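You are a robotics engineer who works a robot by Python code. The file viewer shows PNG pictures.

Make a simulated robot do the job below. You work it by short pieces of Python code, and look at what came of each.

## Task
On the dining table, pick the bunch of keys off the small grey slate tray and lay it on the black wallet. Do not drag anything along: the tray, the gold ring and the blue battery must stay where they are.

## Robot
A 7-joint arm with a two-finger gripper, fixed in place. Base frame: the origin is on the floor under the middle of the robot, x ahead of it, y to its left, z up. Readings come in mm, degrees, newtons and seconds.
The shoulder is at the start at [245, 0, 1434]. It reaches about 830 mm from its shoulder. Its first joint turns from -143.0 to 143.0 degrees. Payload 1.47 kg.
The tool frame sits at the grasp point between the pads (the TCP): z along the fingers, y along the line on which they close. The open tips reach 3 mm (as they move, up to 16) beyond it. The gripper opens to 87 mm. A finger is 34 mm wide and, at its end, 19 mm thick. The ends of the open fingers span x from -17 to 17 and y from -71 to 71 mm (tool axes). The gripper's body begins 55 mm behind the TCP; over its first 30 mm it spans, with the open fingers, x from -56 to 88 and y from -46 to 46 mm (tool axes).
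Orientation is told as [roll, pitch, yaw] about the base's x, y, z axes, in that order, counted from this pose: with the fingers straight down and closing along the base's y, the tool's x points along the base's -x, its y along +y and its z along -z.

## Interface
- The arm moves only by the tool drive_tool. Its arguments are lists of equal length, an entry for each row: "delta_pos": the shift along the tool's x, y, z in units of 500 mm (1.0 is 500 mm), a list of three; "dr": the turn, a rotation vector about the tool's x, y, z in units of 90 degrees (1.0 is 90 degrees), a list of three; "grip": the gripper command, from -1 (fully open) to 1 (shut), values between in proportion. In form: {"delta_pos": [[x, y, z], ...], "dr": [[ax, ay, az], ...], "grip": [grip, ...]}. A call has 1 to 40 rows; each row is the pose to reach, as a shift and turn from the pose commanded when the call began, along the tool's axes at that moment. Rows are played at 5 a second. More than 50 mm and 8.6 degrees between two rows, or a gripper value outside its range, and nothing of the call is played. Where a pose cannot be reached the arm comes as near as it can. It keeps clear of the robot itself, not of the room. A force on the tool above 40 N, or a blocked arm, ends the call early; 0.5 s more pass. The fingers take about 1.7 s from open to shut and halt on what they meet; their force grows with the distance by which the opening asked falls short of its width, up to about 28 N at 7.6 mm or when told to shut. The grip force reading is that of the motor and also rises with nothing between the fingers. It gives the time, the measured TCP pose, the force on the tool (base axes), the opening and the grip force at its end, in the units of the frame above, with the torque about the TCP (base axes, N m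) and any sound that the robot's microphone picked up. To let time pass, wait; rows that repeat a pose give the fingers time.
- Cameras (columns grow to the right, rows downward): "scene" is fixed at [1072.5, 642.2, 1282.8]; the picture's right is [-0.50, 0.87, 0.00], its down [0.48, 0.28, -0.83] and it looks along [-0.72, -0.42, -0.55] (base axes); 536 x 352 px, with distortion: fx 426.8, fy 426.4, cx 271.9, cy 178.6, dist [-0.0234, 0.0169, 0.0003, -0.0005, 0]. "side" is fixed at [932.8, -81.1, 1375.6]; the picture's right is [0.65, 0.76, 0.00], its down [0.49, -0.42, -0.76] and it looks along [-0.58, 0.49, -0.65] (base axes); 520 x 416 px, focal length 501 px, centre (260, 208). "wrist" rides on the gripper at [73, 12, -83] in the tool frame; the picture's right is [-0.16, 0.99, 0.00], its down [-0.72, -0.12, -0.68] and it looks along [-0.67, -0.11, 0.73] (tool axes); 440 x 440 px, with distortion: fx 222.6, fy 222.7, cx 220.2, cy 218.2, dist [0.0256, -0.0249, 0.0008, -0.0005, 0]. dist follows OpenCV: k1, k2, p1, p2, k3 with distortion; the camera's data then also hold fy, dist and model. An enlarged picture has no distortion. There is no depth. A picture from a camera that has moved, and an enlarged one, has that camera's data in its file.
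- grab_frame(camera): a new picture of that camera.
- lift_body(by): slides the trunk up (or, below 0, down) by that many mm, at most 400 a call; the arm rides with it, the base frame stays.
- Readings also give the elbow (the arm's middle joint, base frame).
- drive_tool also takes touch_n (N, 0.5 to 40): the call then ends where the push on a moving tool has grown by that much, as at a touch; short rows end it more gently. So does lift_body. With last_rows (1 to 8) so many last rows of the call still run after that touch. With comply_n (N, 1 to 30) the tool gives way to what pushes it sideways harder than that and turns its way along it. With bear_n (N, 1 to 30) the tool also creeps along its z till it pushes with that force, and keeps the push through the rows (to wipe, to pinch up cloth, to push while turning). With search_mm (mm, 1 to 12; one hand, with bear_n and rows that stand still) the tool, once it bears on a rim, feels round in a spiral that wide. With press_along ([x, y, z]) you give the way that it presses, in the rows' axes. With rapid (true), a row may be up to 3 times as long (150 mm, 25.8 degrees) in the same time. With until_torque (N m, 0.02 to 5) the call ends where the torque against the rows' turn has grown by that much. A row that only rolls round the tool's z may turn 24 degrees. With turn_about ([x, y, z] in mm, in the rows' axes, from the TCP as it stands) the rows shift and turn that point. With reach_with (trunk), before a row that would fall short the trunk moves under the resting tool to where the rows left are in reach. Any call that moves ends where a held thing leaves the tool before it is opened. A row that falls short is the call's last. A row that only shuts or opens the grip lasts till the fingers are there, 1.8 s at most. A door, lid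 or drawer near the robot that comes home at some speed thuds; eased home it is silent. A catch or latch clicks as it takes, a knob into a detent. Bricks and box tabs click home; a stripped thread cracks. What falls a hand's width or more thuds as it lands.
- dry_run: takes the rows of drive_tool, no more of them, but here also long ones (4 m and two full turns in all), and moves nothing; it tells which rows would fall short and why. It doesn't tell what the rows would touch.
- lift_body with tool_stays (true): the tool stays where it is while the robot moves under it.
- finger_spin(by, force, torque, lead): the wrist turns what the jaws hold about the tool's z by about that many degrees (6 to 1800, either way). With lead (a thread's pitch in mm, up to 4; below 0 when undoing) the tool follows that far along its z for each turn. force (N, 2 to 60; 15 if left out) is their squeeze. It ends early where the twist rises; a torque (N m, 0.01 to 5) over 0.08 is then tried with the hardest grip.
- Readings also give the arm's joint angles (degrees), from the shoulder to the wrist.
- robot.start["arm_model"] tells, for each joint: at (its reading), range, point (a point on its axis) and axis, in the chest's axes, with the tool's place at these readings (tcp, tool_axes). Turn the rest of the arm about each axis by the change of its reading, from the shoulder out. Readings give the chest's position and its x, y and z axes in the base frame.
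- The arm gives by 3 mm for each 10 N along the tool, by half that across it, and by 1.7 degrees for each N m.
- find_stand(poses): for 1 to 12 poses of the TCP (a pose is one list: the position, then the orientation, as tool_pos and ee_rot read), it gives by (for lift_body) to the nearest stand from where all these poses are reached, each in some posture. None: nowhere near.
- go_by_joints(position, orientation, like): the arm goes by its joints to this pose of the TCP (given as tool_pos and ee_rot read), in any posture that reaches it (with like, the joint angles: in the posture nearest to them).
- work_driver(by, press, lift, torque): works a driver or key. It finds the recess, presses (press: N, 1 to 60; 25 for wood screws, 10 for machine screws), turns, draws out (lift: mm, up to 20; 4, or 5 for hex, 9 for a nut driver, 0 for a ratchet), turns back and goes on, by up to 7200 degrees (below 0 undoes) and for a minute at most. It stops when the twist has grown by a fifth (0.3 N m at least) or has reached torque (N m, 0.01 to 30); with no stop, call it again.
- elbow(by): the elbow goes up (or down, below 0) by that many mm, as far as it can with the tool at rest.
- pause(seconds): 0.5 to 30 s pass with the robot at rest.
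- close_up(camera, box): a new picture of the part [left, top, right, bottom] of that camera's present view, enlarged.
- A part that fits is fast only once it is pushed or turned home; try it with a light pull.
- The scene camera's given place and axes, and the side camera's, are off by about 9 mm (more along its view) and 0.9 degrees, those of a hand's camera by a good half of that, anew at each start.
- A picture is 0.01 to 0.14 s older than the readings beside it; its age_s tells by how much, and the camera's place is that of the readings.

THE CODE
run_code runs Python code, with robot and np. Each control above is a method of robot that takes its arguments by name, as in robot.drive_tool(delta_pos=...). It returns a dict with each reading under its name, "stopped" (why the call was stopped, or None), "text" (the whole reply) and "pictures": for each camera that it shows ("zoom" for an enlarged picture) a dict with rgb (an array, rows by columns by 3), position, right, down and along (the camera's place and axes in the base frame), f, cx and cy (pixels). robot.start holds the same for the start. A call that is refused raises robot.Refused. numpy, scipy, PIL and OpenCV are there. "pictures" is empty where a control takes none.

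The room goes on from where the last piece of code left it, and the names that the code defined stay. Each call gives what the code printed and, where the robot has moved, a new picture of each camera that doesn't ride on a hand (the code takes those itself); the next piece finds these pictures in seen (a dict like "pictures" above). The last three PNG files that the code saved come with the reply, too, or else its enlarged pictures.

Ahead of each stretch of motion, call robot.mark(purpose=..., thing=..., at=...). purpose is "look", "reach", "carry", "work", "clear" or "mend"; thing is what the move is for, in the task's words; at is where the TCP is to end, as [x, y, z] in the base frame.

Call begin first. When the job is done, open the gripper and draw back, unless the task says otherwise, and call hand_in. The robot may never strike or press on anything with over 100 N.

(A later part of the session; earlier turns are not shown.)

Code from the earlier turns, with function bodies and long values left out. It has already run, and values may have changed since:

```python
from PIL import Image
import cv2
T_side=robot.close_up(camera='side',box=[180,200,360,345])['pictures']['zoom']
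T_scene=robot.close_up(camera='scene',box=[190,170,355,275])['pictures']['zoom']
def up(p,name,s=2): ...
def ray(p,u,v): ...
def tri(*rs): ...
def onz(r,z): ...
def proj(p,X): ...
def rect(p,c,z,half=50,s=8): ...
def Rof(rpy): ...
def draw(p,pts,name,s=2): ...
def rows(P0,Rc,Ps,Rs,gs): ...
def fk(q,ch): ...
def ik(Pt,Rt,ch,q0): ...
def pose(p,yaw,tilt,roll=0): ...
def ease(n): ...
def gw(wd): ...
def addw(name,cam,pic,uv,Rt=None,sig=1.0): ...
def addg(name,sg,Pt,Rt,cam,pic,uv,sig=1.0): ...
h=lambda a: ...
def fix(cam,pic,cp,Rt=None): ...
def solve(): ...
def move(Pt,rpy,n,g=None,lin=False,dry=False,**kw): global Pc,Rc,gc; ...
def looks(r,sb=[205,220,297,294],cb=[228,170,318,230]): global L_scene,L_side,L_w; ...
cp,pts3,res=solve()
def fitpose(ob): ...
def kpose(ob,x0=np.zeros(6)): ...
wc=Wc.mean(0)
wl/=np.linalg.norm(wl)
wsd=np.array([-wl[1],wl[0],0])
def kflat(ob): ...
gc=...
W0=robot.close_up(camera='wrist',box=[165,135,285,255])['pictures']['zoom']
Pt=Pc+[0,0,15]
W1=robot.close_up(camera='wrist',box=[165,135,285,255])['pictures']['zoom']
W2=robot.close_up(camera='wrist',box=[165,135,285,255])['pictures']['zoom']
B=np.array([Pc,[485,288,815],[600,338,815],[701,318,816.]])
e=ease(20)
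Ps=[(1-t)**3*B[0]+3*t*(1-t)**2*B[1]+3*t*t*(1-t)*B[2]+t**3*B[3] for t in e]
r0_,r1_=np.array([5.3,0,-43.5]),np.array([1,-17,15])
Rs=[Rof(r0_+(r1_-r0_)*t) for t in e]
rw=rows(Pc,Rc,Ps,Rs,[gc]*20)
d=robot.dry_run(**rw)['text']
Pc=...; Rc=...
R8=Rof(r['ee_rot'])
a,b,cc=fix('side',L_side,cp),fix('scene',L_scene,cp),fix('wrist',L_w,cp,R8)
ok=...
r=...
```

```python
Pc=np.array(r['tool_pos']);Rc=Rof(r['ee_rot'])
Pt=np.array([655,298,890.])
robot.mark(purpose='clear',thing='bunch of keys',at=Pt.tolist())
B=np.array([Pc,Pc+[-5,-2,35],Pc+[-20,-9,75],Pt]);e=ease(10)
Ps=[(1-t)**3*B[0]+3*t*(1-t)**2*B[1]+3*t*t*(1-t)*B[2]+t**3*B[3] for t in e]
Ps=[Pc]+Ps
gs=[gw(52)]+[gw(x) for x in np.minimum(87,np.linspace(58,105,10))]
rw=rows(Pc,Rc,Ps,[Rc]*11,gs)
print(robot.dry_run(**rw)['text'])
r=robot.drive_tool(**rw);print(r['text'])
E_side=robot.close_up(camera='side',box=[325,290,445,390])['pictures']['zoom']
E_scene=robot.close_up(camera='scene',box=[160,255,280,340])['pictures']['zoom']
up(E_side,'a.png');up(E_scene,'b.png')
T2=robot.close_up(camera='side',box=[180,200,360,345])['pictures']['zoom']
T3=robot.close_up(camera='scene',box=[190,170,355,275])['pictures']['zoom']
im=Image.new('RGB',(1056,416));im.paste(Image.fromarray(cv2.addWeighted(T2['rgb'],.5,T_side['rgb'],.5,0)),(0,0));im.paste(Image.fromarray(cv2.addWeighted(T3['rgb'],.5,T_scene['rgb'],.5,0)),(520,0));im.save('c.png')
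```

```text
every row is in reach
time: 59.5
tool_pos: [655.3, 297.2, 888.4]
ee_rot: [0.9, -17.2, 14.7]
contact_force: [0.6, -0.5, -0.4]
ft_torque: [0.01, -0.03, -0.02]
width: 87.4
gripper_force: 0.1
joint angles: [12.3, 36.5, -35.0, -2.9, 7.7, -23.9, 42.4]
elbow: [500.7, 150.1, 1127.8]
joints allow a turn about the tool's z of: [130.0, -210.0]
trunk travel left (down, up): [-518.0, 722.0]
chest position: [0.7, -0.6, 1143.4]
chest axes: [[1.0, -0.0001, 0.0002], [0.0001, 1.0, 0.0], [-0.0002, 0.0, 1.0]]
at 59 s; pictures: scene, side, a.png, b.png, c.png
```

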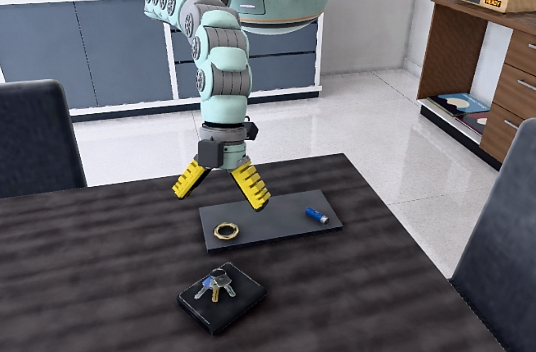

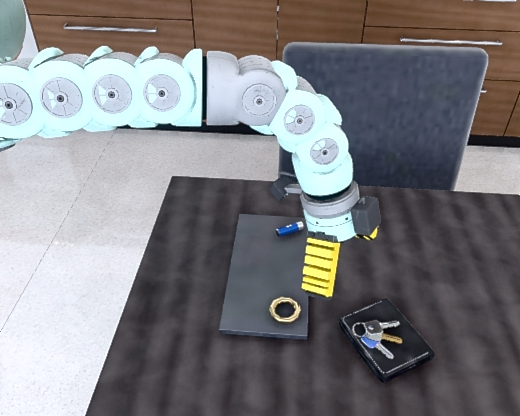

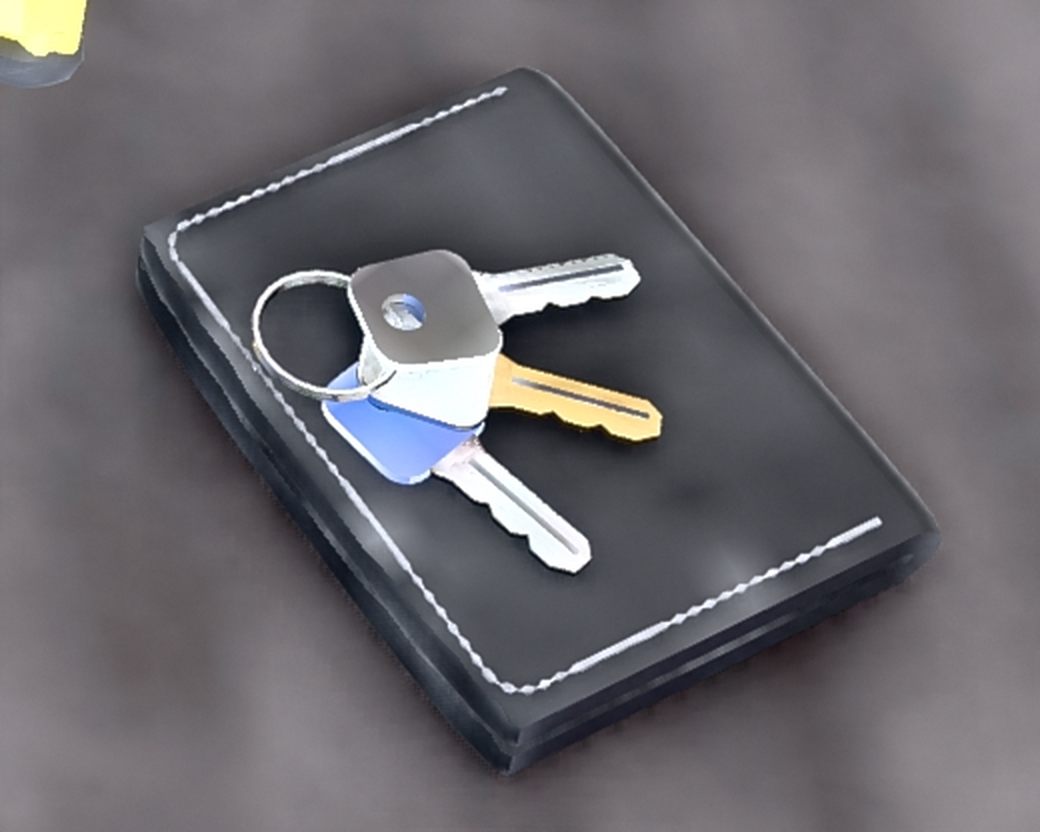

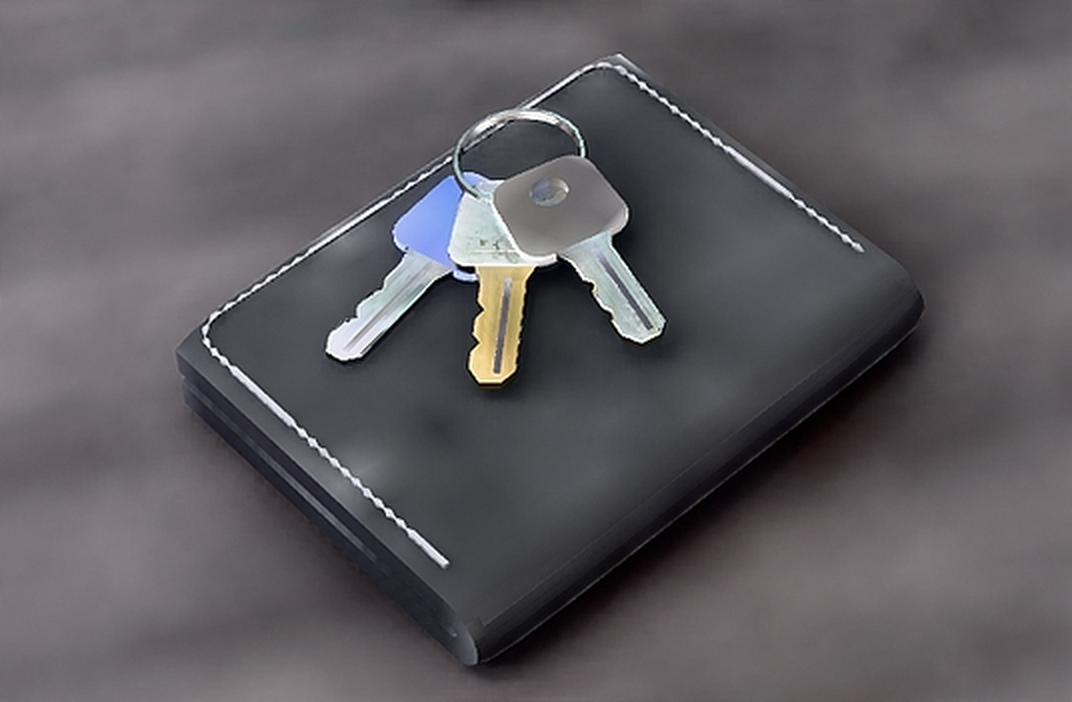

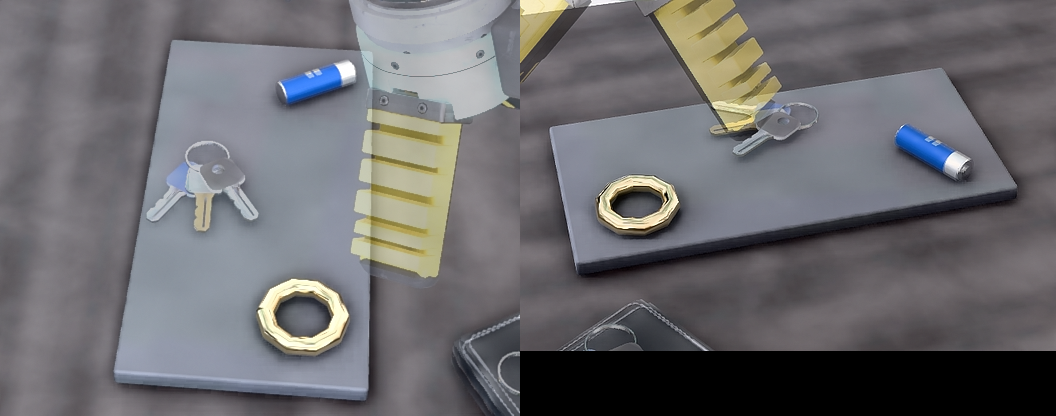

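Request:
hand_in()

```text
Handed in.
```

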